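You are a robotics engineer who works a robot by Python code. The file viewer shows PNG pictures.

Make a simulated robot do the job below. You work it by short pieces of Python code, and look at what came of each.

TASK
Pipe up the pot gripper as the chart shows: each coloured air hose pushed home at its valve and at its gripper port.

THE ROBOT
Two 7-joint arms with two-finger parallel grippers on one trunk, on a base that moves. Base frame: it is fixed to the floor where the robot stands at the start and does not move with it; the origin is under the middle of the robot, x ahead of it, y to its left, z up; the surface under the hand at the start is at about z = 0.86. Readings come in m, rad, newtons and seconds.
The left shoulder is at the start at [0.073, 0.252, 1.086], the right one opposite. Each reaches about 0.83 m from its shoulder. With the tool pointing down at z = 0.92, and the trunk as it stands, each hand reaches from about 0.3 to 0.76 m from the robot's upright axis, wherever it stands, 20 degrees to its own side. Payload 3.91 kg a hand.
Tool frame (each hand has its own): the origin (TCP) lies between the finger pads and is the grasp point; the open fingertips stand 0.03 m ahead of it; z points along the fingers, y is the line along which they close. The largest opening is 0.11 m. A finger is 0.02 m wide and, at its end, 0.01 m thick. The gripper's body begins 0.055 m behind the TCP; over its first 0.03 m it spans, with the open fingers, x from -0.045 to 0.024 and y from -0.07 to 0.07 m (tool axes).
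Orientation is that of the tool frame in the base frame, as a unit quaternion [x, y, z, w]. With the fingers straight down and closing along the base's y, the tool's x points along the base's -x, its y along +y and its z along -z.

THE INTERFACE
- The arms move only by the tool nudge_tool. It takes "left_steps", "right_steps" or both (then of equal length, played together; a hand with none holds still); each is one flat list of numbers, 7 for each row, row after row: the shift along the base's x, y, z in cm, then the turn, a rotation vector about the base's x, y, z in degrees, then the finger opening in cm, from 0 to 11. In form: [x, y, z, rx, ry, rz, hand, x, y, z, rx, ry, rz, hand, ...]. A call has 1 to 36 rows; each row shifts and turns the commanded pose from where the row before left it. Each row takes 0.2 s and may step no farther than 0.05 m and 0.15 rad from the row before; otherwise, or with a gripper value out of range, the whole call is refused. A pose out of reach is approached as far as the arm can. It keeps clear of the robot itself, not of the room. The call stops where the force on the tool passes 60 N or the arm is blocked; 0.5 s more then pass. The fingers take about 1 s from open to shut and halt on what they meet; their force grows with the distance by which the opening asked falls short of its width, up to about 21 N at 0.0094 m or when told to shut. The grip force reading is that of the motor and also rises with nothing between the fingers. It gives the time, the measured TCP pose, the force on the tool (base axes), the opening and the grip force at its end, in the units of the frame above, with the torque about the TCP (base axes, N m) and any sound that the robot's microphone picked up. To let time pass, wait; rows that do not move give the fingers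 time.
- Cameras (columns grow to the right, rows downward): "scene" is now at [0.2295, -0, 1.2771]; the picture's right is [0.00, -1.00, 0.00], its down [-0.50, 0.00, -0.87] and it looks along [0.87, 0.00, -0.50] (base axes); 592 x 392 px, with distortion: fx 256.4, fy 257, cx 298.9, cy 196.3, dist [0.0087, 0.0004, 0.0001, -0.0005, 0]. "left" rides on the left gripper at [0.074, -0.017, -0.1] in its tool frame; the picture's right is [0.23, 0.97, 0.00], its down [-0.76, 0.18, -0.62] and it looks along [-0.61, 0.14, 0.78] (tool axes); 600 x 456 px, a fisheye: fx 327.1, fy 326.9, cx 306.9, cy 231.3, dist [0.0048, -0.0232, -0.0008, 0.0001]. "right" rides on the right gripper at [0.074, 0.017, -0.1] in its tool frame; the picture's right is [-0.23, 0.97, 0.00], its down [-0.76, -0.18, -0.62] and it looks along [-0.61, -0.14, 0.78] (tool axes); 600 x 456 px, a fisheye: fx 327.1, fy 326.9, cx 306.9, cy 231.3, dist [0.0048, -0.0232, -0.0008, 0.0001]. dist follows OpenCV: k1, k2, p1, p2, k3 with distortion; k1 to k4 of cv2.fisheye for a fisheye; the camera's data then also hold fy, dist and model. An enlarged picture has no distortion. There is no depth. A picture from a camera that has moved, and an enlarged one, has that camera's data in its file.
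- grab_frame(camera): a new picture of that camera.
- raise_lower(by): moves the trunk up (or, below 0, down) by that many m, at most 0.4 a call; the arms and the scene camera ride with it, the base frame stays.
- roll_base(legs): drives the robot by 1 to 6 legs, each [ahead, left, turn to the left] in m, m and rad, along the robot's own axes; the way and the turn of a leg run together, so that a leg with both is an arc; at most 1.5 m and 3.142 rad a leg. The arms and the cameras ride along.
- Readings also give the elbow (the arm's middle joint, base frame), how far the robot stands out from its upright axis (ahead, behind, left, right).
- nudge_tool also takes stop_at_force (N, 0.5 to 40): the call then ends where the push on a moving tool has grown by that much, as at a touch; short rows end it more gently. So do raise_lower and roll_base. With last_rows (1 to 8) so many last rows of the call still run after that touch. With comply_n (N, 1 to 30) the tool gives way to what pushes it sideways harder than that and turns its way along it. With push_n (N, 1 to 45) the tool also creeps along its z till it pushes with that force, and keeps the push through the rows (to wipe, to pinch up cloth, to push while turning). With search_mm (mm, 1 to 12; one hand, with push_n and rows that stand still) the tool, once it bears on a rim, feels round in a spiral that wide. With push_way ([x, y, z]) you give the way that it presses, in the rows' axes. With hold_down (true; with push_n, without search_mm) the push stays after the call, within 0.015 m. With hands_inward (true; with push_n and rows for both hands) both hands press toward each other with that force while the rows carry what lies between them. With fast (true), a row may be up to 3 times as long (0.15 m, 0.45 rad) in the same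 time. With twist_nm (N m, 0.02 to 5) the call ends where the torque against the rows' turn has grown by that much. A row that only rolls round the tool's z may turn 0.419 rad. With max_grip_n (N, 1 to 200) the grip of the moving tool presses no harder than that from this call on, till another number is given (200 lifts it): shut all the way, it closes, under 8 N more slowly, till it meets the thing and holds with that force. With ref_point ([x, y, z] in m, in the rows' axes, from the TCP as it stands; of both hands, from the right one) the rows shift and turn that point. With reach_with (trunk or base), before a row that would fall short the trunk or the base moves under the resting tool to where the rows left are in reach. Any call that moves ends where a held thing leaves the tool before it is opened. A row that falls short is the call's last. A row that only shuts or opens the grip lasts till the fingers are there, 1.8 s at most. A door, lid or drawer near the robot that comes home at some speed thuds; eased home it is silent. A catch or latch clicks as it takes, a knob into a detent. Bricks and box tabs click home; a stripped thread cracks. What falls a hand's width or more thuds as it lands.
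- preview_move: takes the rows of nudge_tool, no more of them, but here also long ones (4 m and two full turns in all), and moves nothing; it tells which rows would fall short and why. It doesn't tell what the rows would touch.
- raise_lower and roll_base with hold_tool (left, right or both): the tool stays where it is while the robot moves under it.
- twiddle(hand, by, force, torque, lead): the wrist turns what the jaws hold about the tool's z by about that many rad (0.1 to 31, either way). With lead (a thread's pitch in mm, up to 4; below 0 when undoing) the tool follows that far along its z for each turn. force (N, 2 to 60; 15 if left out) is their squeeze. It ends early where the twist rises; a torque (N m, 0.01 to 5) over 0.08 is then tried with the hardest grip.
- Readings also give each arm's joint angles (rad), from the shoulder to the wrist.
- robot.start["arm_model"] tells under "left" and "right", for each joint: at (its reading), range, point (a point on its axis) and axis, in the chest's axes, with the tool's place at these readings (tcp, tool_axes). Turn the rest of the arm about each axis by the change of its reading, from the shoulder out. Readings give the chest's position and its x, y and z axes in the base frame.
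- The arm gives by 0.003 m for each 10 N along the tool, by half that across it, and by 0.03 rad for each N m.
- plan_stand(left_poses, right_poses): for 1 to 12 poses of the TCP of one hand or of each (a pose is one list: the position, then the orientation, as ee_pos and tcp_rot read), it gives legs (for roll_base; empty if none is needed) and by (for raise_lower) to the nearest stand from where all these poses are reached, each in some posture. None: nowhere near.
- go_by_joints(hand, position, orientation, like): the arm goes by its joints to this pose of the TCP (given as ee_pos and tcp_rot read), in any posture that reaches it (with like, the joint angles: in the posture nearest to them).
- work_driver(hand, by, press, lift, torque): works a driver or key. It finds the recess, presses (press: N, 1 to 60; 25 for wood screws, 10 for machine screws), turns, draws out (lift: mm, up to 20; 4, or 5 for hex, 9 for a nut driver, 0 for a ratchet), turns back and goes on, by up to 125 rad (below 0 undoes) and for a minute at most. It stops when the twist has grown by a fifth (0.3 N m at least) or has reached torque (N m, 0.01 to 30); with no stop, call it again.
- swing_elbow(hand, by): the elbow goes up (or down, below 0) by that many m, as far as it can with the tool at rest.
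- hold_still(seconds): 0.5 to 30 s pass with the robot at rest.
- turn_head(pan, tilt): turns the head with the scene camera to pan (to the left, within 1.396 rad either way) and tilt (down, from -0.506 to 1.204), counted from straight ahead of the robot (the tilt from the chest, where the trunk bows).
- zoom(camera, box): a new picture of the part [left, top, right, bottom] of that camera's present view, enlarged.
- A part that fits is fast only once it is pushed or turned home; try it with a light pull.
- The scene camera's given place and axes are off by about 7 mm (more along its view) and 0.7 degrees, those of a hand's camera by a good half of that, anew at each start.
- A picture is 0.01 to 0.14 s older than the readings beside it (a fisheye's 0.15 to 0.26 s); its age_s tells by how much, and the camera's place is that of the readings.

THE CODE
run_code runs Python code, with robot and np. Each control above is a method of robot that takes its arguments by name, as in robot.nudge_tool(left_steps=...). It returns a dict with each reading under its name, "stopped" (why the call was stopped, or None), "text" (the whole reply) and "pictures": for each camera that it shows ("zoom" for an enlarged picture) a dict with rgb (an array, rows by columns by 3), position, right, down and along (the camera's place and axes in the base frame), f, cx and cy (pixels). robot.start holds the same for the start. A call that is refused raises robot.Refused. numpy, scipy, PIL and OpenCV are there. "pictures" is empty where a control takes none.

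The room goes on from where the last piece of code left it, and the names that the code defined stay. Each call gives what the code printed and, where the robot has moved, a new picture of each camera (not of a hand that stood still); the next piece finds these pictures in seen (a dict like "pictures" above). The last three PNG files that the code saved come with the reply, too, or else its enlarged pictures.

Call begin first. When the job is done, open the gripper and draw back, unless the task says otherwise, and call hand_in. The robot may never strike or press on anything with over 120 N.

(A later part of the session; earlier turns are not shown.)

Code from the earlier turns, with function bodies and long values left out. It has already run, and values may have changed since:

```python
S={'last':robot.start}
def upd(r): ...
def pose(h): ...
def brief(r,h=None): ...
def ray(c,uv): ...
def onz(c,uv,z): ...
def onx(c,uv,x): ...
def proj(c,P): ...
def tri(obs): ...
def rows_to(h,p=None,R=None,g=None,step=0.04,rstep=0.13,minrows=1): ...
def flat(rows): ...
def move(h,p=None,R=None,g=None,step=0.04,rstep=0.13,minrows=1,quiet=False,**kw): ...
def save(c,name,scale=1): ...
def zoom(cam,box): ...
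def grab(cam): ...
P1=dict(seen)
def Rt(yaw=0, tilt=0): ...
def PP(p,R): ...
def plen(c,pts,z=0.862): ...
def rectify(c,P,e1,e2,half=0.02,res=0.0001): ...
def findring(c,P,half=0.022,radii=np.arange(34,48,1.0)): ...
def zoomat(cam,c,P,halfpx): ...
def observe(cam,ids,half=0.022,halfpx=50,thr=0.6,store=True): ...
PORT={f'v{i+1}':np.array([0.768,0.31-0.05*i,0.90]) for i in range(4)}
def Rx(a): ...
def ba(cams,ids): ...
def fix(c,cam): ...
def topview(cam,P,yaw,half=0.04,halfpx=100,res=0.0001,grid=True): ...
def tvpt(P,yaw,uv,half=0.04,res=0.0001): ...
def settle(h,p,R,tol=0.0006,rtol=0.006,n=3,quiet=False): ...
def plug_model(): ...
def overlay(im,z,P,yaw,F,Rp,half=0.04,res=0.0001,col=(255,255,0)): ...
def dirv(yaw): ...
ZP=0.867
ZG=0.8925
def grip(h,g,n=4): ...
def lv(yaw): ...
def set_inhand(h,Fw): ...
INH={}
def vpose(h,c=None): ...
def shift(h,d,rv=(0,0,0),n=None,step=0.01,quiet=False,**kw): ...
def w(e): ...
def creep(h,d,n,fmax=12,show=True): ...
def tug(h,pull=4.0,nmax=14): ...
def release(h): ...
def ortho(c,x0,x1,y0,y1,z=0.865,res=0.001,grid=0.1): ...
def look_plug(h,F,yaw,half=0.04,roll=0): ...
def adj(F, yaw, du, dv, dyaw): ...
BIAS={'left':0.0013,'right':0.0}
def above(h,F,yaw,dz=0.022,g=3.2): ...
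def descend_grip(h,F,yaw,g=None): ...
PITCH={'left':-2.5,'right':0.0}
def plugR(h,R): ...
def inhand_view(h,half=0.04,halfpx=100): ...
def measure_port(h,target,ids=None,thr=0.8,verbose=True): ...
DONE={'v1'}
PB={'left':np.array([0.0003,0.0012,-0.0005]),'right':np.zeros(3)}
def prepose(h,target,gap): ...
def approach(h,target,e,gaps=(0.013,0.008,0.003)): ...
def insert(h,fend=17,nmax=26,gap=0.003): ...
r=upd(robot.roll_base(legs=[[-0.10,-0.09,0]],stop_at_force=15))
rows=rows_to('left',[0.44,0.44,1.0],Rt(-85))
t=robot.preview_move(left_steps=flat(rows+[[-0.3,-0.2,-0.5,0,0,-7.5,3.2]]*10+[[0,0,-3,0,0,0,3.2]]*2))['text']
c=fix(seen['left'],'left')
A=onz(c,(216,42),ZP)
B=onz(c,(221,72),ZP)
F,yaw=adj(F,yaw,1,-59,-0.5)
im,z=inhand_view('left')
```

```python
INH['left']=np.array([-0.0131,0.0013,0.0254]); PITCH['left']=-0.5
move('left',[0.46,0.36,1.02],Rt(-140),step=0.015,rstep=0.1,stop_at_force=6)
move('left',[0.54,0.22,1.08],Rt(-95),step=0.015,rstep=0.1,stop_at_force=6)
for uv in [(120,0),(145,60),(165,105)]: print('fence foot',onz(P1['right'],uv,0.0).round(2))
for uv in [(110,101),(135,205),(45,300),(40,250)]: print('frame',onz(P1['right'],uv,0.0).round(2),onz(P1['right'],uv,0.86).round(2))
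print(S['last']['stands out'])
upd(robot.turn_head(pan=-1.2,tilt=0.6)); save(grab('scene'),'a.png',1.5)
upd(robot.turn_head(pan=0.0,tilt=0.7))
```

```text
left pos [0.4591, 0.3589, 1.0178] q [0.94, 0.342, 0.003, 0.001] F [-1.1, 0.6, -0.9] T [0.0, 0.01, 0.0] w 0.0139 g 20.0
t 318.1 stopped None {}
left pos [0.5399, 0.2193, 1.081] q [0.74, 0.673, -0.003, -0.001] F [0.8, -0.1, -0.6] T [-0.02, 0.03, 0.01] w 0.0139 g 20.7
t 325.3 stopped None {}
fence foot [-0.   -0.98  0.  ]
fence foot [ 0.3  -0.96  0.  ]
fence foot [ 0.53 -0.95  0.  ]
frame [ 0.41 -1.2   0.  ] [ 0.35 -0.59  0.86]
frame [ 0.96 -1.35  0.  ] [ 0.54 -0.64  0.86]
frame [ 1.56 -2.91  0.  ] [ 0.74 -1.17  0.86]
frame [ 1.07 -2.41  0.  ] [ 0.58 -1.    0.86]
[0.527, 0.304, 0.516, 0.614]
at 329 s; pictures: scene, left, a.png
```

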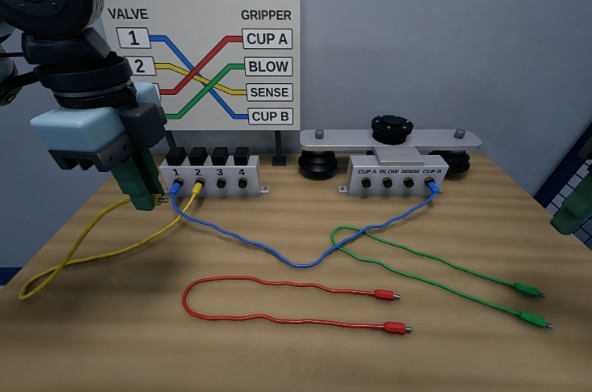

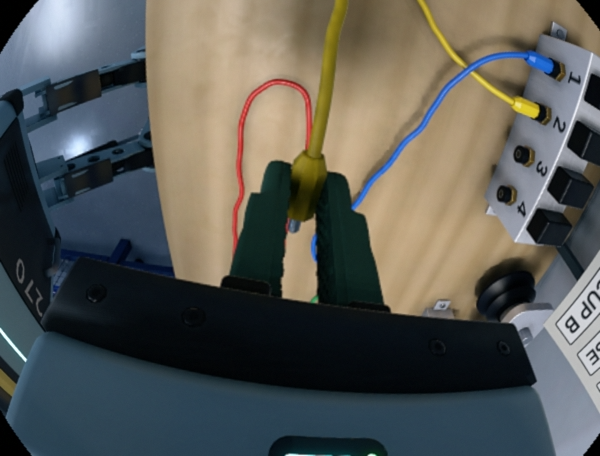

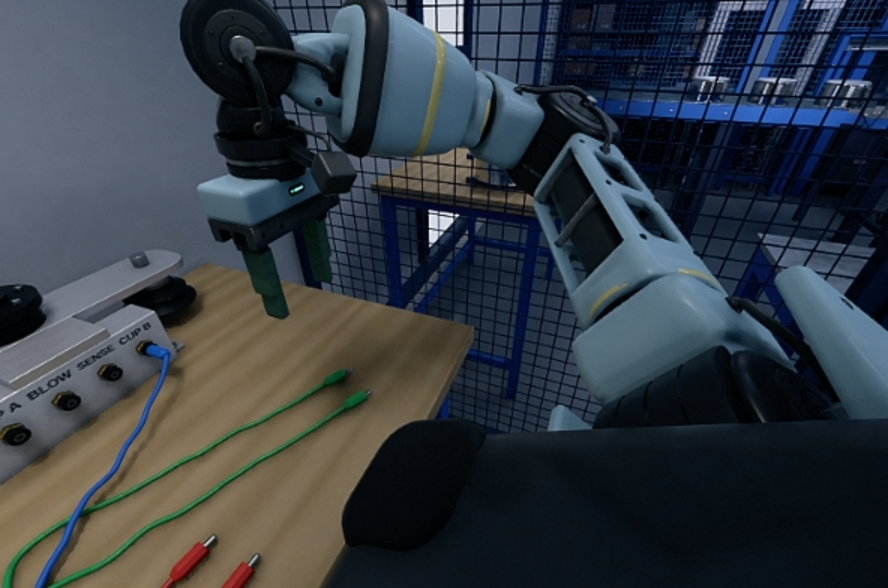

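```python
move('right',[0.50,-0.24,1.10],Rt(0))
r=upd(robot.roll_base(legs=[[0.13,-0.19,0]],stop_at_force=8)); print(r['robot x, y, heading'],r['stopped'],r['stands out']); brief(r)
p,R=prepose('left','g3',0.02)
rows=rows_to('left',[0.68,-0.15,1.06],Rt(-45))
d=np.array([0.76,-0.227,0.935])-[0.68,-0.15,1.06]
print(robot.preview_move(left_steps=flat(rows+[list(d*100/8)+[0,0,46/8,0]]*8))['text'])
print(robot.plan_stand(left_poses=[PP([0.76,-0.226,0.935],Rt(1))])['text'])
```

```text
right pos [0.5004, -0.243, 1.0988] q [0.001, 1.0, -0.001, 0.0] F [-0.2, 0.2, 0.0] T [-0.03, 0.0, 0.03] w 0.0598 g 0.1
t 330.0 stopped None {}
[0.2008, -0.1562, 0.003] None [0.527, 0.306, 0.515, 0.58]
left pos [0.6706, 0.0286, 1.0812] q [0.74, 0.673, -0.003, 0.0] F [0.3, 0.5, 0.1] T [0.03, -0.01, -0.01] w 0.0139 g 20.8
right pos [0.6297, -0.434, 1.0998] q [0.001, 1.0, 0.0, 0.0] F [-0.5, -0.1, -0.2] T [0.01, 0.01, -0.02] w 0.0598 g 0.1
t 335.2 stopped None {}
every row is in reach
legs: [[0.0, 0.0, -0.262]]
by: 0.0
at 335 s; pictures: scene, right, left
```

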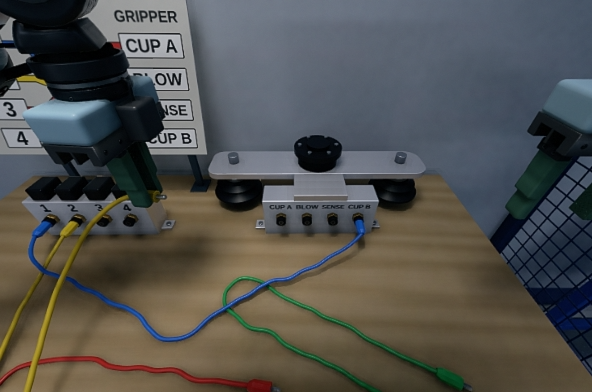

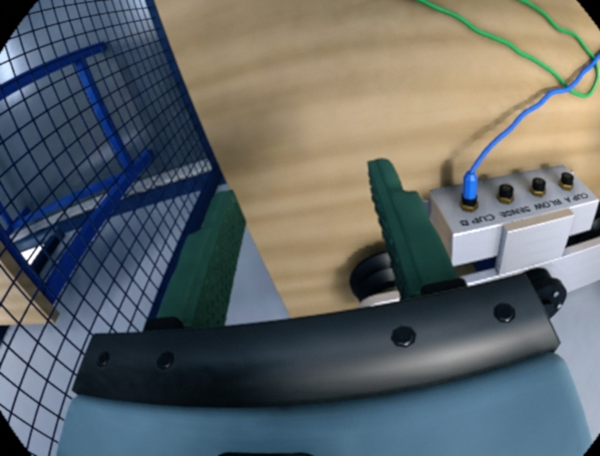

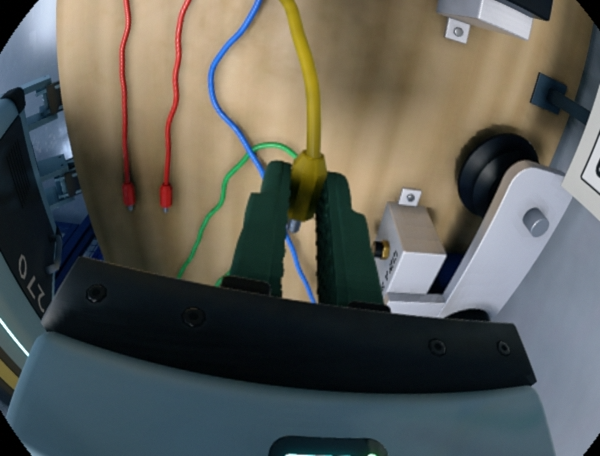

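```python
r=upd(robot.roll_base(legs=[[0.0,0.0,-0.11]],stop_at_force=8)); print(r['robot x, y, heading'],r['stopped'],r['stands out']); brief(r)
upd(robot.turn_head(pan=0.45,tilt=0.8))
move('left',[0.65,-0.15,1.12],Rt(-65),step=0.012,rstep=0.08,stop_at_force=6)
d=np.array([0.775,-0.245,0.935])-[0.65,-0.15,1.12]
print(robot.preview_move(left_steps=flat([list(d*100/10)+[0,0,66/10,0]]*10))['text'])
```

```text
[0.2014, -0.1602, -0.107] None [0.527, 0.306, 0.515, 0.58]
left pos [0.6888, -0.0267, 1.0808] q [0.776, 0.631, -0.003, -0.001] F [0.2, -0.9, 1.0] T [-0.01, 0.0, 0.03] w 0.0139 g 21.3
right pos [0.5958, -0.4815, 1.0999] q [0.056, 0.998, 0.001, 0.0] F [0.2, -1.5, -0.1] T [-0.03, 0.02, -0.02] w 0.0598 g 0.1
t 336.6 stopped None {}
left pos [0.6485, -0.1504, 1.119] q [0.538, 0.843, 0.0, 0.0] F [-0.3, -0.6, 0.3] T [-0.04, 0.0, -0.02] w 0.0139 g 20.8
t 343.8 stopped None {}
every row is in reach
at 344 s; pictures: scene, right, left
```

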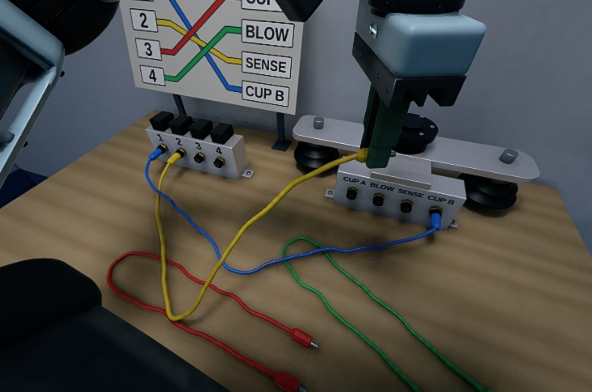

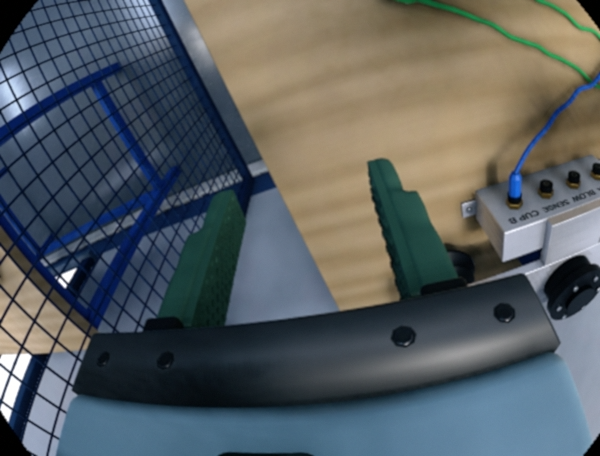

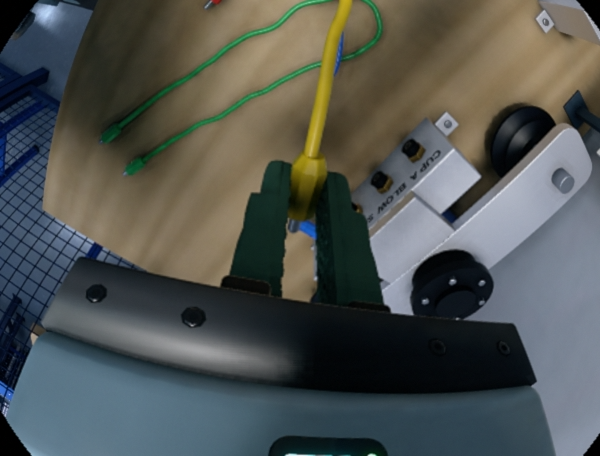

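```python
move('left',[0.68,-0.26,1.15],Rt(-55),step=0.012,rstep=0.08,stop_at_force=5)
save(grab('scene'),'c.png')
move('left',[0.71,-0.235,1.02],Rt(-20),step=0.012,rstep=0.08,stop_at_force=6)
p,R=prepose('left','g3',0.022)
move('left',p+[0,0,0.006],R,step=0.012,rstep=0.08,stop_at_force=6)
upd(robot.hold_still(seconds=0.8))
e,rv,im=measure_port('left','g3')
im,z=inhand_view('left'); save(im,'a.png')
```

```text
left pos [0.6809, -0.2599, 1.152] q [0.461, 0.887, 0.001, -0.002] F [0.8, -0.3, -0.7] T [-0.02, 0.02, 0.0] w 0.0139 g 20.8
t 348.9 stopped None {}
left pos [0.7115, -0.2351, 1.0187] q [0.177, 0.984, 0.001, 0.003] F [0.6, 0.2, -0.7] T [-0.04, -0.04, -0.01] w 0.0139 g 20.6
t 354.8 stopped None {}
left pos [0.7212, -0.2259, 0.9411] q [-0.01, 1.0, -0.003, 0.004] F [0.7, 0.1, 0.2] T [-0.01, -0.04, 0.02] w 0.0139 g 20.6
t 358.6 stopped None {}
g1 [ 0.  -4.8  0.3] 0.91 38 | g2 [ 0.  -1.5  1.7] 0.22 38 | g3 [ 0.  -1.9  0.9] 0.48 38 | 
port corr mm [ 3.1 -1.6 -2.5] [-0.37 -0.01 -0.08]  tip->port (along,left,up) mm [23.2 -1.5 -7.2] rot err [ 0.29  0.04 -0.09] vpose [ 0.7225 -0.2282  0.941 ]
at 359 s; pictures: scene, left, c.png, a.png
```

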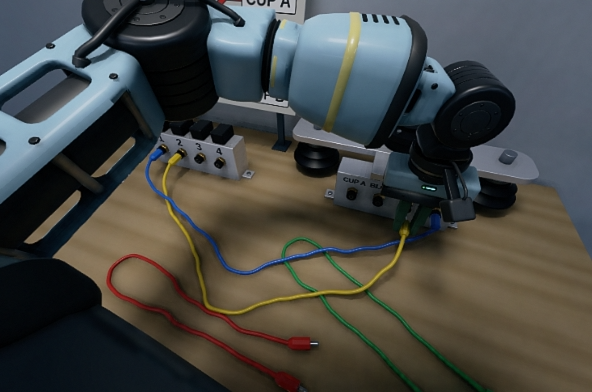

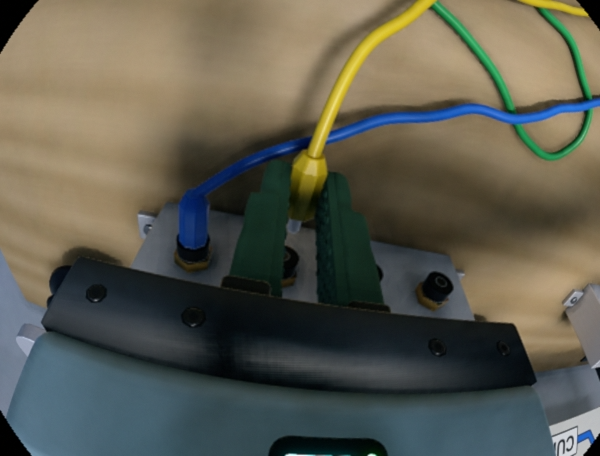

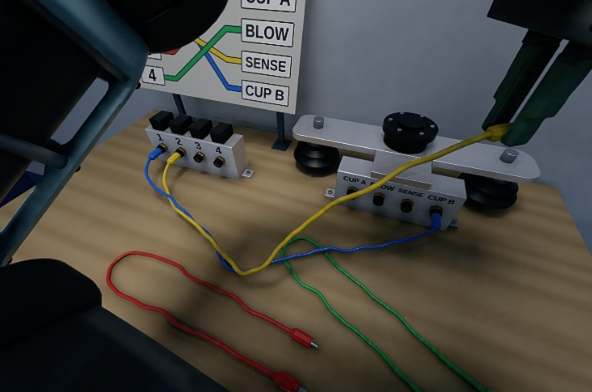

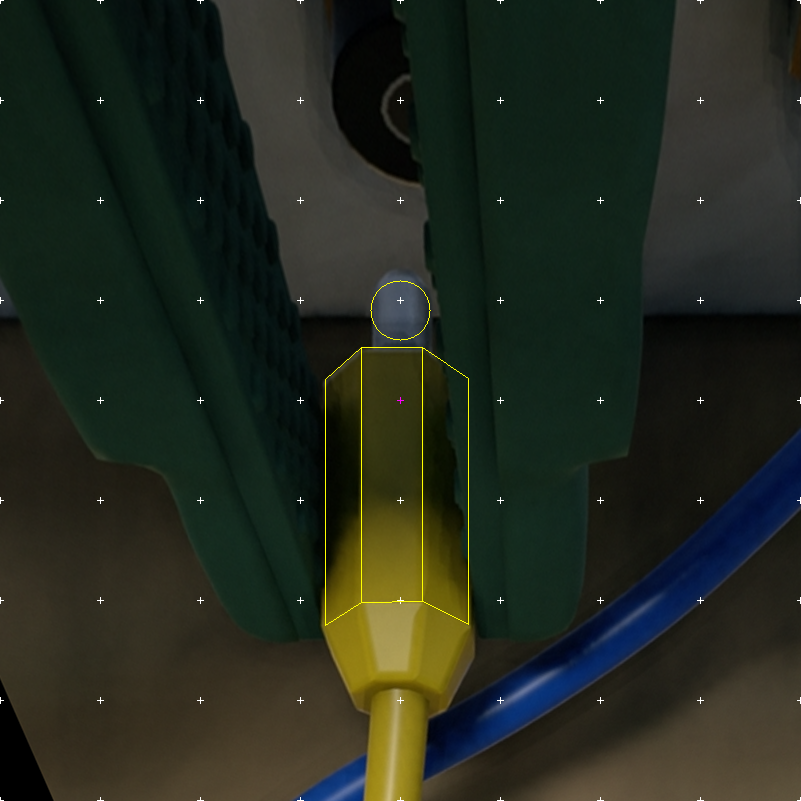

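```python
def survey(h,ids,offs,thr=0.85):
    obs={i:[] for i in ids}; cur=np.zeros(3)
    for o in offs+[None]:
        tgt=np.zeros(3) if o is None else np.array(o,float)
        shift(h,tgt-cur,step=0.015,quiet=True); cur=tgt
        upd(robot.hold_still(seconds=0.6))
        c=fix(grab(h),h)
        for i in ids:
            u=proj(c,PORT[i])
            if not(15<u[0]<585 and 15<u[1]<440): continue
            z=fix(zoomat(h,c,PORT[i],50),h)
            Q,mx,Rr,im=findring(z,PORT[i],0.018,radii=[37,38,39,40])
            print(i,((Q-PORT[i])*1e3).round(1),round(mx,2),end=' | ')
            if mx>thr: obs[i].append((c['position'],Q))
        print()
    A=np.zeros((3,3));b=np.zeros(3);L=[]
    for i in ids:
        for o,Q in obs[i]:
            d=(Q-o)/np.linalg.norm(Q-o); M=np.eye(3)-np.outer(d,d); A+=M; b+=M@(o-PORT[i]); L.append((i,o,d))
    x=np.linalg.solve(A,b)
    print('offset mm',(x*1e3).round(1),'sd',(np.sqrt(np.diag(np.linalg.inv(A)))*0.9).round(1),'res',[round(float(np.linalg.norm(np.cross(PORT[i]+x-o,d)))*1e3,1) for i,o,d in L])
    return x
x=survey('left',['g1','g2','g3'],[[0,0.03,0.02],[0,0.035,0.08],[0.0,-0.03,0.08],[-0.03,-0.03,0.015],[-0.035,0.035,0.01],[0,0.09,0.02],[0,-0.035,0.02]])
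e,rv,im=measure_port('left','g3')
```

```text
g1 [ 0.  -3.9  0.3] 0.92 | g2 [ 0.  -2.9  0.6] 0.55 | g3 [ 0.  -1.8  0.9] 0.85 | 
g1 [ 0.  -2.9  0.4] 0.89 | g2 [ 0.  -2.1 -3.4] 0.2 | g3 [ 0.  -1.2  1.2] 0.89 | 
g1 [ 0.  -6.5  2.2] 0.95 | g2 [ 0.  -4.9  2.3] 0.91 | g3 [ 0.  -1.4  4. ] 0.12 | 
g1 [ 0.  -4.4 -0.3] 0.93 | g2 [ 0.  -3.3  0.1] 0.87 | g3 [ 0.  -2.2  0.5] 0.55 | 
g1 [ 0.  -8.4 -2.1] 0.19 | g2 [ 0.  -1.5 -0.7] 0.93 | g3 [ 0.  -0.3 -0.4] 0.88 | 
g1 [ 0.  -7.8 -1.7] 0.35 | g2 [ 0. -1.  2.] 0.92 | g3 [0.  0.1 2.2] 0.94 | 
g1 [ 0.  -5.3  0.8] 0.91 | g2 [ 0.  -3.9  1.1] 0.91 | g3 [ 0.  -5.2  9.5] 0.21 | 
g1 [ 0.  -3.9  0.2] 0.92 | g2 [ 0.   8.9 -5.8] 0.2 | g3 [ 0.  -1.3  0.7] 0.34 | 
offset mm [ 3.  -1.7 -2.9] sd [0.5 0.3 0.6] res [0.4, 0.9, 1.1, 0.2, 0.1, 0.5, 0.9, 0.3, 0.8, 0.8, 0.4, 0.5, 0.5, 1.0, 1.1]
g1 [ 0.  -3.9  0.1] 0.92 38 | g2 [ 0.  -5.5 -1.9] 0.06 40 | g3 [ 0.  -1.3  0.6] 0.31 38 | 
port corr mm [ 1.8 -1.9 -1.8] [-0.12 -0.   -0.13]  tip->port (along,left,up) mm [23.4 -3.2 -6.6] rot err [-0.11 -0.22 -0.09] vpose [ 0.7211 -0.227   0.9411]
at 379 s; pictures: scene, 781_zoom.png, 782_zoom.png, 783_zoom.png
```

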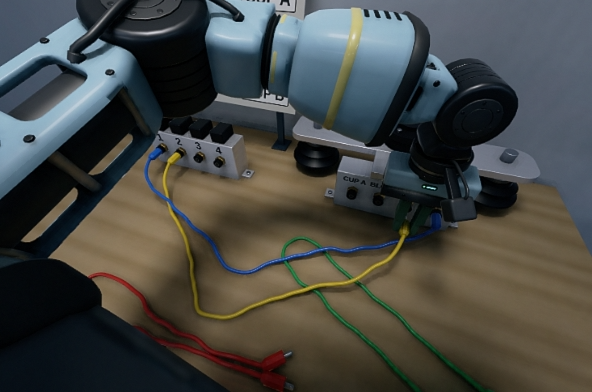

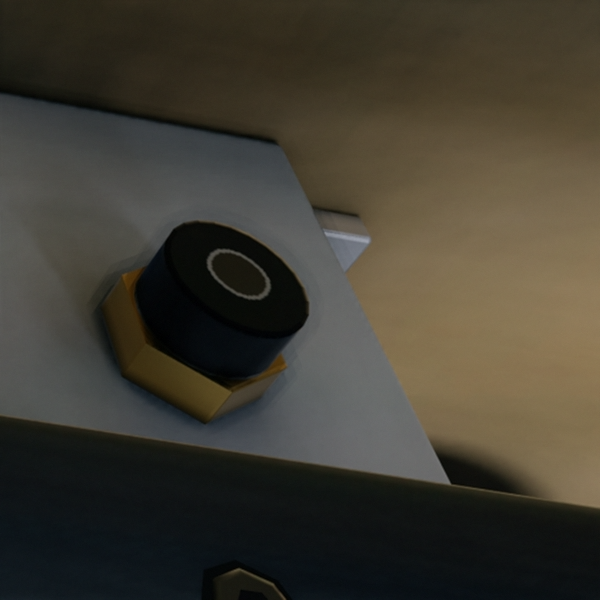

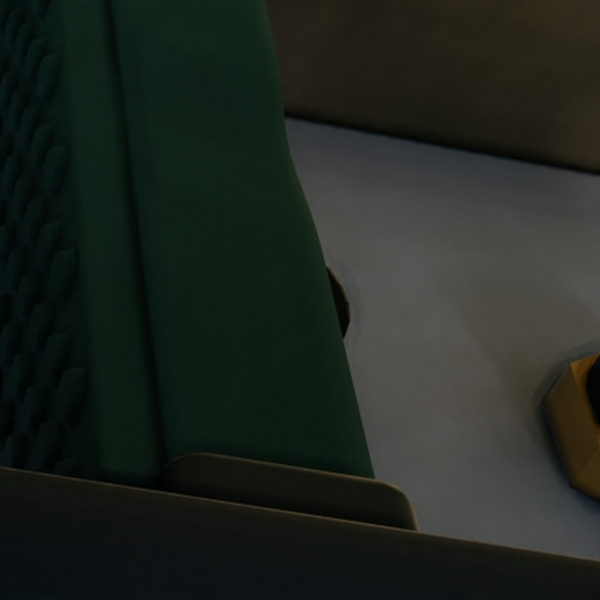

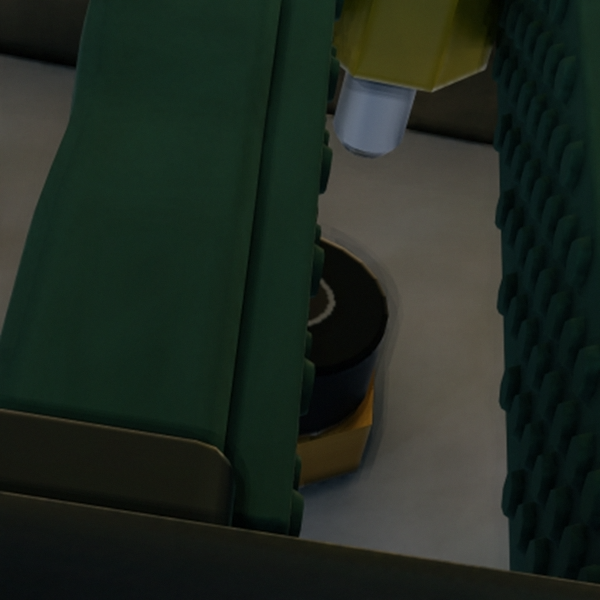

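```python
PBV=PB['left'].copy(); PB['left']=np.array([0.0018,-0.0015,-0.0015])
approach('left','g3',np.array([0.0234,-0.0026,-0.0066]))
im,z=inhand_view('left',half=0.03,halfpx=70); save(im,'a.png')
c=grab('scene'); z=zoomat('scene',c,PORT['g3'],45); save(z,'b.png',1.2)
```

```text
g1 [ 0.  -4.9 -0.3] 0.91 38 | g2 [ 0.  -3.4  0. ] 0.59 38 | g3 [ 0.  -2.   0.2] 0.61 38 | 
port corr mm [ 3.  -1.6 -3.1] [-0.28 -0.   -0.02]  tip->port (along,left,up) mm [14.7  0.5 -0.8] rot err [-0.13 -0.17 -0.1 ] vpose [ 0.731  -0.2302  0.9341]
g1 [ 0.  -4.   0.6] 0.9 38 | g2 [ 0.  -2.5  0.9] 0.75 38 | g3 [ 0.  -1.3  1.1] 0.56 38 | 
port corr mm [ 2.8 -0.9 -2.2] [-0.21 -0.    0.04]  tip->port (along,left,up) mm [ 8.5 -0.3 -0.6] rot err [-0.17 -0.11 -0.15] vpose [ 0.737  -0.2287  0.9348]
g1 [ 0.  -4.4  1.3] 0.89 38 | g2 [ 0.  -2.7  1.6] 0.87 38 | g3 [0.  5.5 4.9] 0.15 40 | 
port corr mm [ 2.9 -0.8 -1.9] [-0.2  -0.   -0.04]  tip->port (along,left,up) mm [ 3.3  0.7 -0.5] rot err [-0.14 -0.05 -0.13] vpose [ 0.7423 -0.2295  0.9349]
final est [ 3.2  0.4 -0.3] F [-0.3, 0.4, 0.4]
at 388 s; pictures: scene, left, a.png, b.png
```

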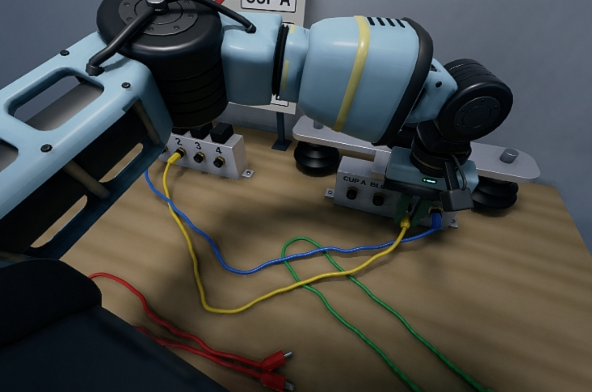

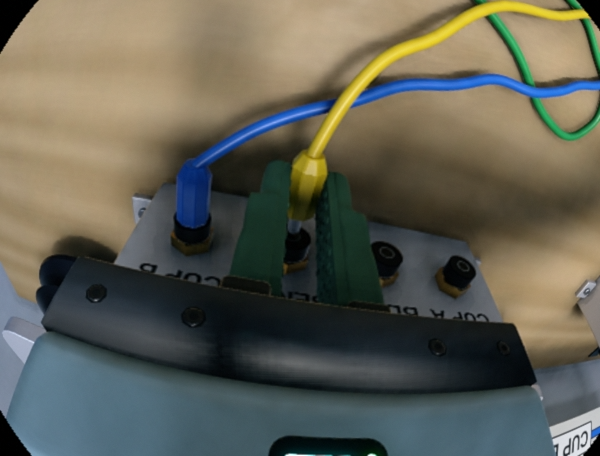

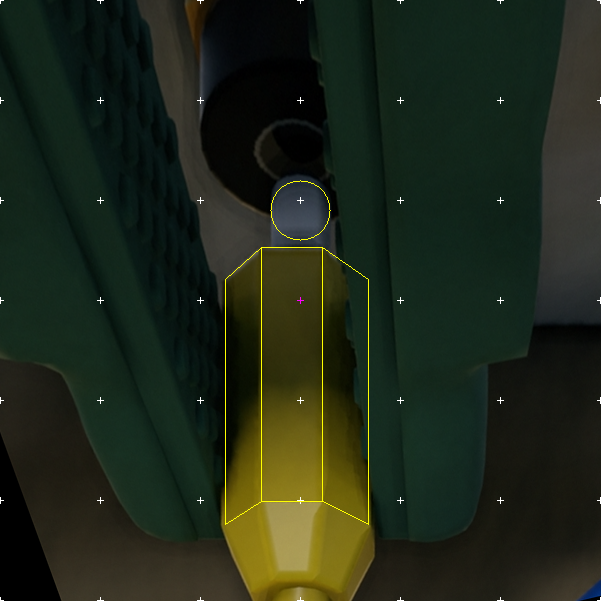

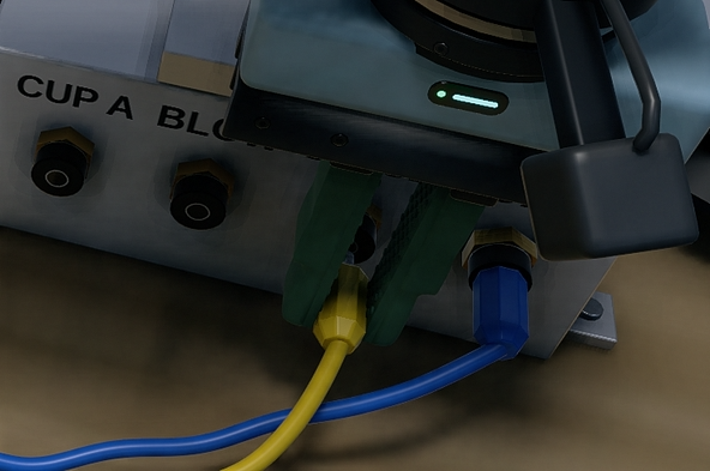

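```python
shift('left',w(np.array([0,0.0003,0.0003])),n=1,quiet=True)
ok=insert('left'); print(ok)
im,z=inhand_view('left',half=0.03,halfpx=70); save(im,'a.png')
```

```text
0 1.5 vp [ 745.1 -228.3  933.8] F [0.1 1.  0. ] T [0.0, 0.0, 0.02] 0.0139 []
1 3.0 vp [ 746.3 -229.1  935.4] F [-0.2  0.3  0.6] T [0.02, -0.01, 0.02] 0.0139 []
2 4.5 vp [ 746.3 -228.8  935.5] F [-1.7 -0.3  2. ] T [0.02, 0.01, 0.0] 0.0139 []
3 6.0 vp [ 748.4 -228.2  935.1] F [-2.6  0.9  3.1] T [0.02, 0.02, 0.0] 0.0139 []
4 7.5 vp [ 748.9 -227.6  936.2] F [-3.4 -0.9  1.7] T [-0.03, 0.04, -0.05] 0.0139 []
5 9.0 vp [ 750.8 -228.7  934.8] F [-3.7 -0.5  2.2] T [0.0, -0.01, -0.06] 0.0139 []
6 10.5 vp [ 750.8 -228.5  934.6] F [-4.3  0.8  0. ] T [0.01, 0.06, -0.02] 0.0139 []
7 12.0 vp [ 751.3 -228.4  934.6] F [-5.6  0.1  1.7] T [0.01, 0.09, -0.01] 0.0139 []
8 13.5 vp [ 752.2 -228.6  935.1] F [-6.9 -0.4  0.5] T [0.0, 0.18, -0.01] 0.0139 []
9 14.7 vp [ 753.  -227.5  935.8] F [-9.   0.5  1.1] T [0.02, 0.16, -0.01] 0.0139 []
10 15.9 vp [ 753.2 -227.9  935.5] F [-11.2   0.6   0.8] T [-0.03, 0.25, -0.05] 0.0139 []
11 17.1 vp [ 755.5 -230.   934.9] F [-9.   1.   0.3] T [0.01, 0.21, -0.03] 0.0139 []
12 18.3 vp [ 757.5 -228.9  935.6] F [-8.2  0.5  2.7] T [0.03, 0.16, -0.02] 0.0139 ['heard: snap']
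13 19.5 vp [ 758.6 -230.3  934.9] F [-9.7  1.4  0.9] T [0.02, 0.23, 0.01] 0.0139 []
14 20.7 vp [ 758.6 -230.3  934.9] F [-10.7   1.6   0.5] T [0.08, 0.26, -0.03] 0.0139 []
15 21.9 vp [ 757.2 -229.7  936.1] F [-15.5   1.9   1.8] T [0.03, 0.27, 0.0] 0.0139 []
True
at 405 s; pictures: scene, left, a.png
```

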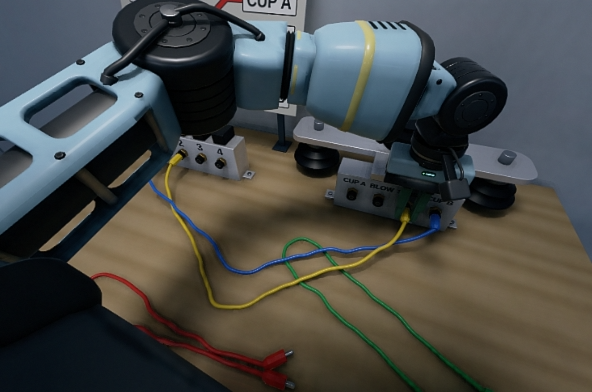

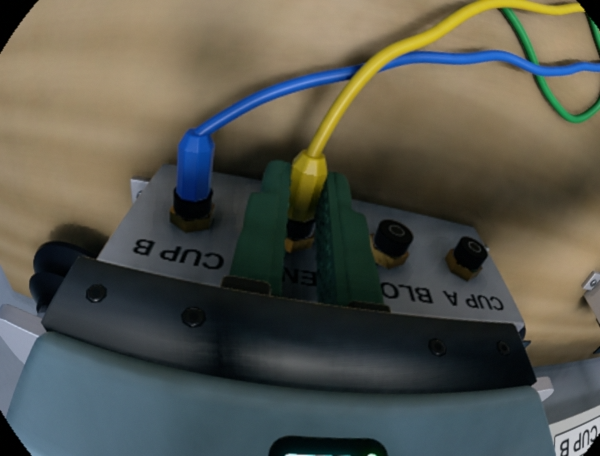

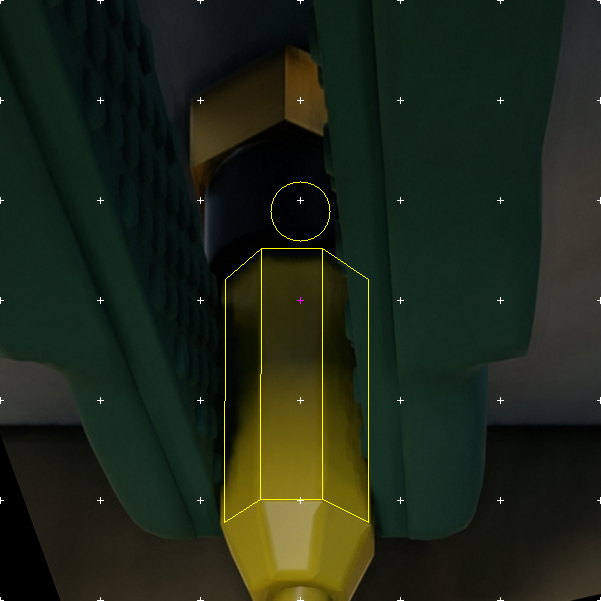

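```python
tug('left',pull=3.5)
DONE.add('g3'); PBG_left=PB['left'].copy()
release('left')
move('left',[0.70,-0.12,1.08],Rt(0),g=6)
move('left',[0.66,0.05,1.08],Rt(0))
r=upd(robot.roll_base(legs=[[-0.14,-0.015,0.0],[0,0,0.107]],stop_at_force=15)); print(r['robot x, y, heading'],r['stopped'],r['stands out']); brief(r)
upd(robot.turn_head(pan=0.1,tilt=0.85))
c=grab('scene'); save(ortho(c,0.30,0.85,-0.5,0.40,res=0.001,grid=0.1),'b.png')
```

```text
0 vp [ 758.  -229.1  935.3] F [-10.9, 2.9, 1.5] []
1 vp [ 758.  -228.6  935.3] F [-5.0, -0.2, 0.9] []
2 vp [ 758.  -228.6  935.3] F [-5.0, 1.5, 1.0] []
3 vp [ 757.8 -227.9  935.4] F [-2.3, -0.8, 0.2] []
4 vp [ 756.9 -229.1  935.5] F [0.1, -0.7, -0.2] []
5 vp [ 755.8 -228.5  935.8] F [2.1, -0.2, 0.7] []
6 vp [ 758.2 -228.8  935.8] F [5.0, -0.9, -0.4] []
left pos [0.7571, -0.2286, 0.9347] q [-0.012, 1.0, -0.002, 0.004] F [0.5, -0.7, 0.0] T [0.0, -0.03, -0.07] w 0.0139 g 21.2
t 411.4 stopped None {}
left pos [0.7572, -0.2287, 0.9347] q [-0.012, 1.0, -0.002, 0.004] F [-0.7, -0.3, -0.1] T [-0.01, 0.01, 0.0] w 0.0278 g 0.1
t 412.4 stopped None {}
left pos [0.748, -0.2278, 0.9854] q [-0.012, 1.0, -0.002, 0.004] F [-0.4, 1.4, 0.3] T [-0.02, 0.03, 0.0] w 0.0278 g 0.1
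t 414.2 stopped None {}
left pos [0.6992, -0.119, 1.0809] q [-0.002, 1.0, 0.003, 0.001] F [-0.1, 0.2, 0.9] T [0.01, 0.04, -0.02] w 0.0595 g 0.1
t 415.6 stopped None {}
left pos [0.6609, 0.0474, 1.08] q [0.0, 1.0, 0.0, -0.001] F [0.9, 0.0, 0.2] T [0.0, 0.02, 0.02] w 0.0595 g 0.0
t 417.2 stopped None {}
[0.0636, -0.1635, 0.001] None [0.485, 0.305, 0.574, 0.581]
left pos [0.4948, 0.0975, 1.0813] q [-0.054, 0.999, 0.0, -0.004] F [-0.5, 0.3, 0.4] T [-0.01, 0.01, 0.04] w 0.0595 g 0.1
right pos [0.4885, -0.4362, 1.0997] q [0.003, 1.0, 0.0, 0.001] F [-0.9, 0.1, -0.7] T [-0.03, 0.01, 0.01] w 0.0598 g 0.1
t 421.7 stopped None {}
at 423 s; pictures: scene, right, left, b.png
```

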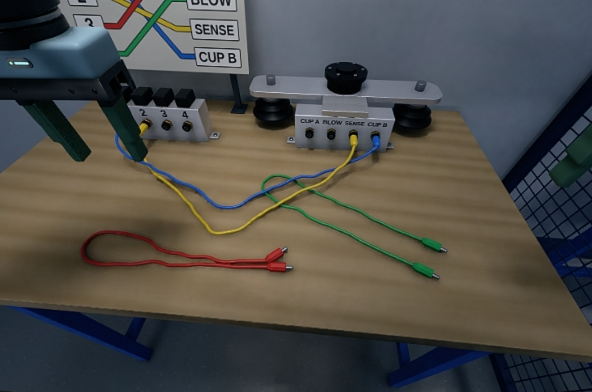

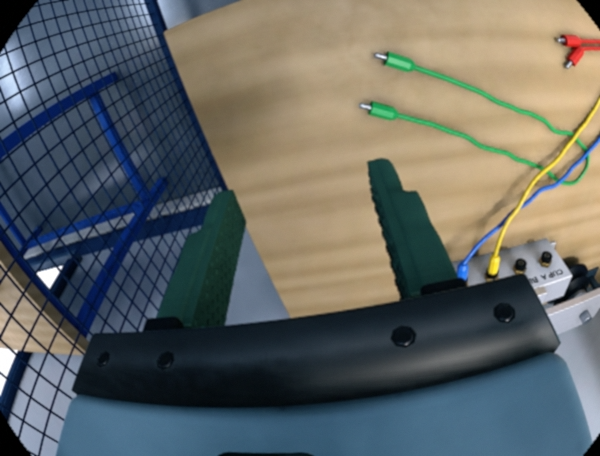

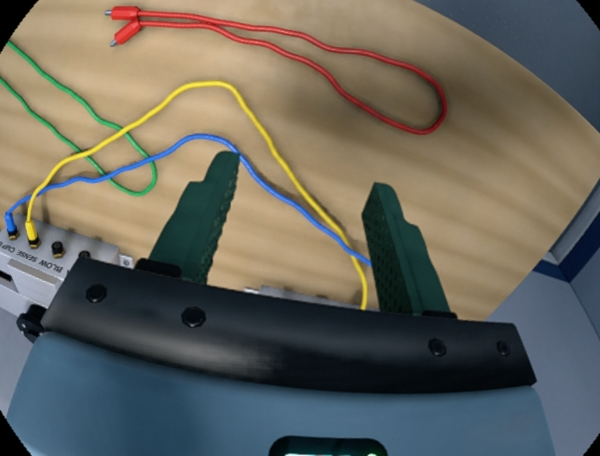

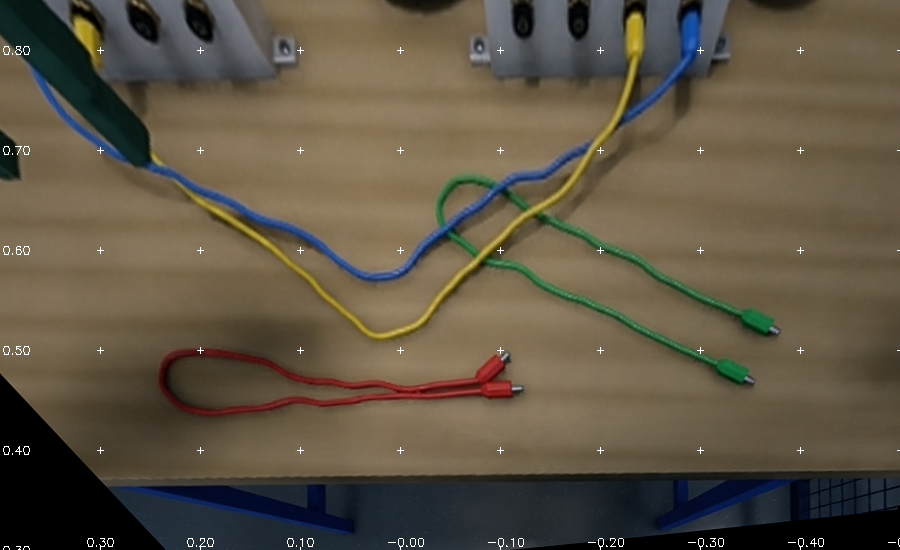

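```python
rows=rows_to('left',[0.48,-0.085,0.95],Rt(-50)); t=robot.preview_move(left_steps=flat(rows+[[0,0,-3,0,0,0,3]]*2))['text']; print(t)
if 'short' not in t:
    move('left',[0.48,-0.085,0.95],Rt(-50),g=8)
    upd(robot.hold_still(seconds=0.6))
    c=fix(grab('left'),'left'); z=fix(zoomat('left',c,[0.475,-0.085,0.867],110),'left'); save(ortho(z,0.42,0.53,-0.14,-0.02,z=0.867,res=0.00015,grid=0.01),'a.png')
```

```text
every row is in reach
left pos [0.4787, -0.0862, 0.9501] q [0.423, 0.906, -0.003, -0.001] F [0.2, 0.2, -0.1] T [-0.02, -0.01, 0.02] w 0.0797 g 0.1
t 425.1 stopped None {}
at 426 s; pictures: scene, left, a.png
```

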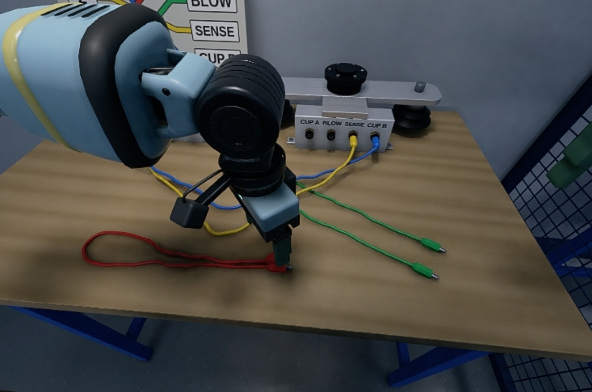

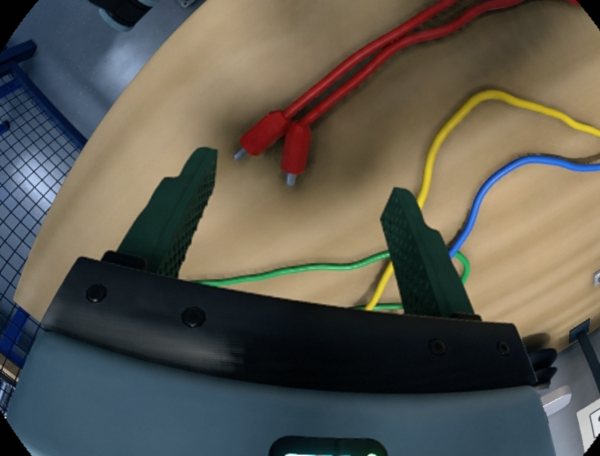

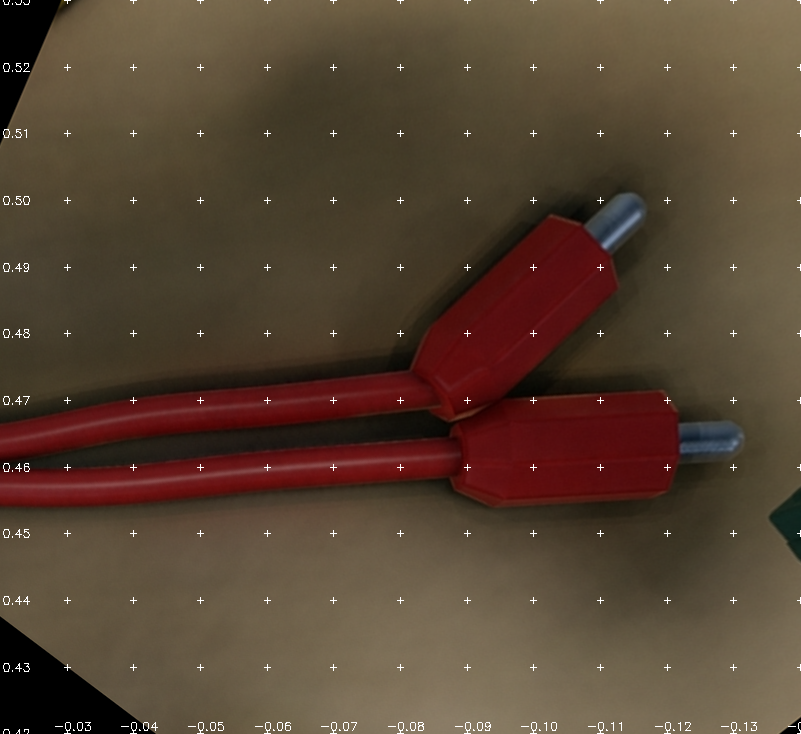

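```python
F=np.array([0.4915,-0.1065,ZP]); yaw=-44
gp=above('left',F,yaw,dz=0.025,g=2.1)
save(look_plug('left',F,yaw),'a.png')
```

```text
above err mm [ 0.2 -0.5  2.6] rot [0.  0.4 0.4]
at 427 s; pictures: scene, left, a.png
```

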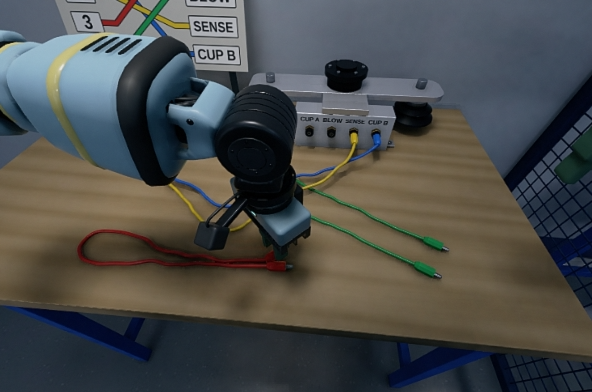

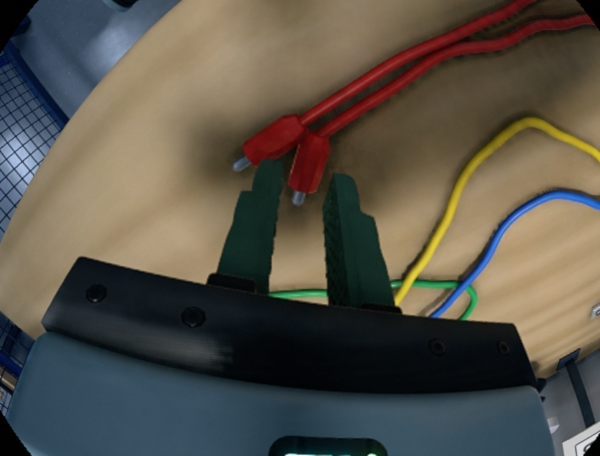

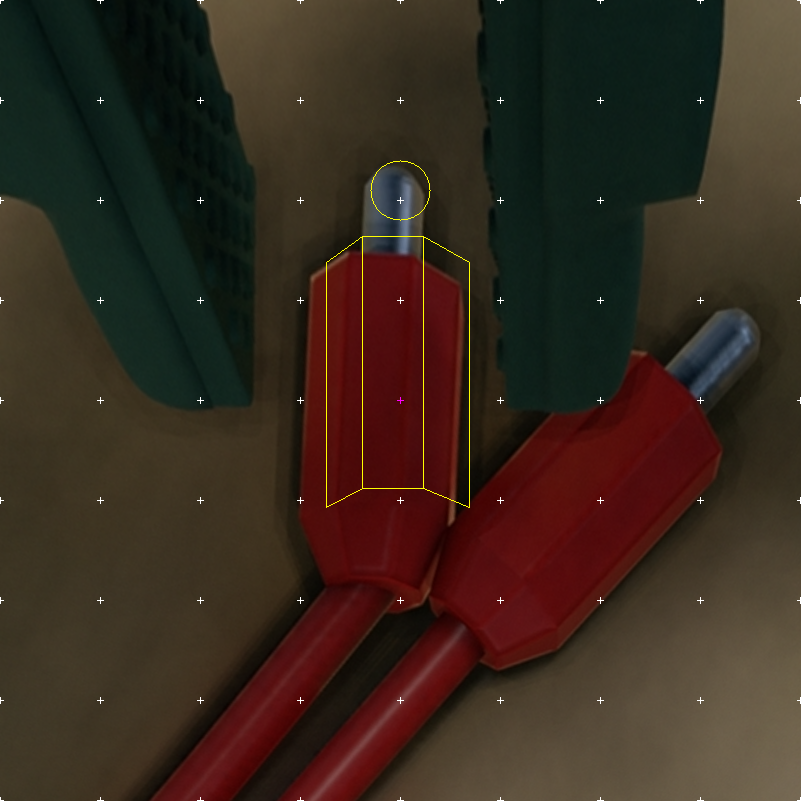

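```python
F,yaw=adj(F,yaw,-10,17,-2.0)
h='left'
gp=F-0.0137*dirv(yaw)-BIAS[h]*lv(yaw); gp[2]=ZG
p,R=vpose(h); p2,R2=pose(h)
d=gp+0.025*dirv(yaw)-p; dz=ZG+0.0005-(p[2]+p2[2])/2
rv=np.degrees((Rt(yaw)*R.inv()).as_rotvec()); rv[:2]*=0.5
shift(h,[d[0],d[1],0],rv,n=4)
shift(h,[0,0,dz],step=0.005,stop_at_force=5)
shift(h,-0.025*dirv(yaw),step=0.003,stop_at_force=5)
upd(robot.hold_still(seconds=0.6))
print(vpose(h)[0])
save(look_plug('left',F,yaw),'a.png')
```

```text
left pos [0.4982, -0.1131, 0.9147] q [0.387, 0.922, 0.0, 0.003] F [-0.1, 0.5, 0.1] T [0.0, 0.02, 0.0] w 0.0212 g 0.1
t 428.5 stopped None {}
left pos [0.4991, -0.1127, 0.8942] q [0.389, 0.921, -0.001, 0.003] F [-0.3, -0.2, -0.7] T [-0.03, 0.02, 0.04] w 0.0212 g 0.1
t 430.0 stopped None {}
left pos [0.4828, -0.0939, 0.8937] q [0.387, 0.922, 0.0, 0.003] F [0.5, -0.7, 0.2] T [-0.01, 0.0, 0.02] w 0.0212 g 0.0
t 432.1 stopped None {}
[ 0.48258837 -0.09374927  0.8934774 ]
at 433 s; pictures: scene, left, a.png
```

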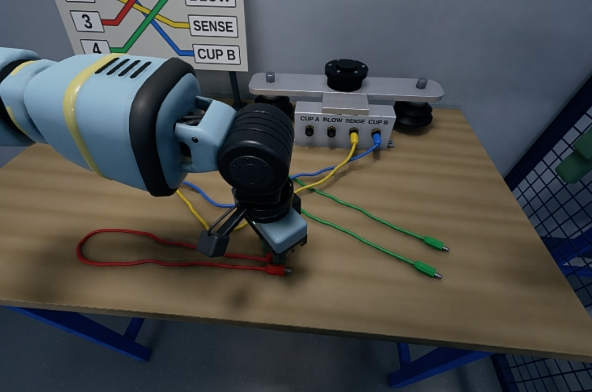

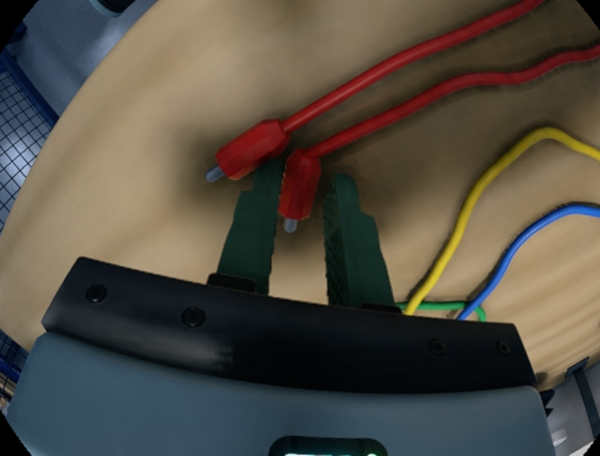

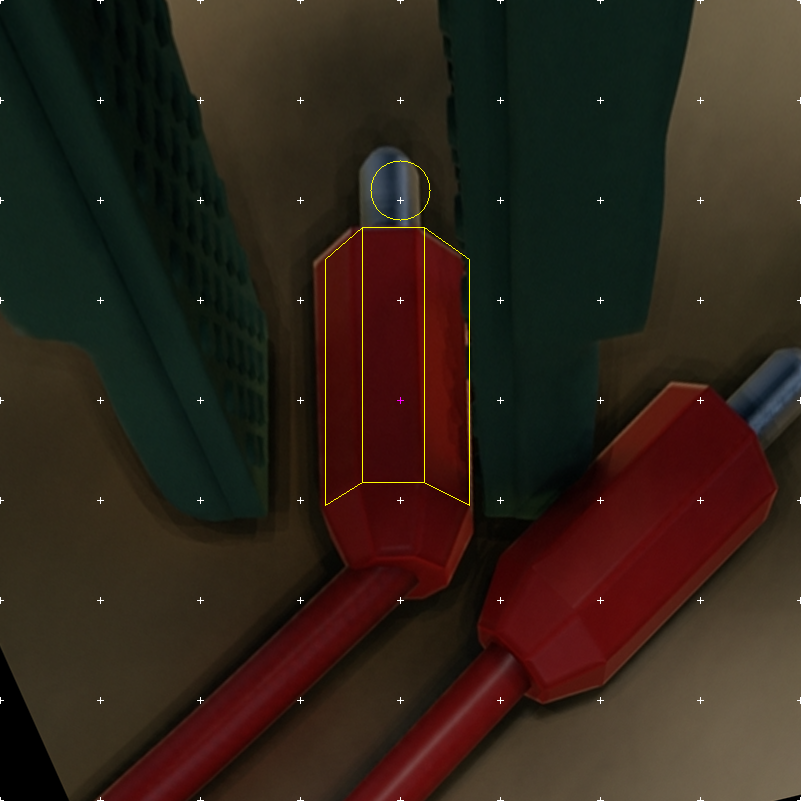

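```python
shift(h,-0.0012*lv(yaw)+[0,0,-0.0007],n=1)
upd(robot.hold_still(seconds=0.5)); zs=[vpose(h)[0][2],pose(h)[0][2]]
grip(h,1.7,2); grip(h,0,4); zs+=[vpose(h)[0][2],pose(h)[0][2]]; print(zs)
INH[h]=np.array([-0.0135,BIAS[h],np.mean(zs)-ZP]); PITCH[h]=0; print(INH[h])
shift('left',[0.004,0.002,0.035],step=0.008)
upd(robot.hold_still(seconds=0.5))
im,z=inhand_view('left'); save(im,'a.png')
```

```text
left pos [0.4817, -0.094, 0.8938] q [0.388, 0.922, 0.0, 0.003] F [0.1, 0.5, -0.2] T [0.0, -0.01, 0.0] w 0.0212 g 0.0
t 433.2 stopped None {}
left pos [0.4817, -0.0939, 0.8939] q [0.388, 0.922, 0.0, 0.003] F [-0.8, 0.2, 0.4] T [-0.02, 0.02, 0.02] w 0.017 g 0.0
t 434.3 stopped None {}
left pos [0.4817, -0.0939, 0.8938] q [0.388, 0.922, 0.0, 0.003] F [-0.5, 0.1, 0.3] T [-0.06, -0.02, 0.0] w 0.0136 g 21.1
t 435.5 stopped None {}
[np.float64(0.8934826663538439), np.float64(0.8938), np.float64(0.8934790360337242), np.float64(0.8938)]
[-0.0135      0.0013      0.02664043]
left pos [0.4848, -0.0924, 0.9288] q [0.388, 0.922, 0.0, 0.003] F [-0.2, 0.7, 0.6] T [0.0, -0.02, -0.03] w 0.0135 g 21.0
t 437.0 stopped None {}
at 438 s; pictures: scene, left, a.png
```

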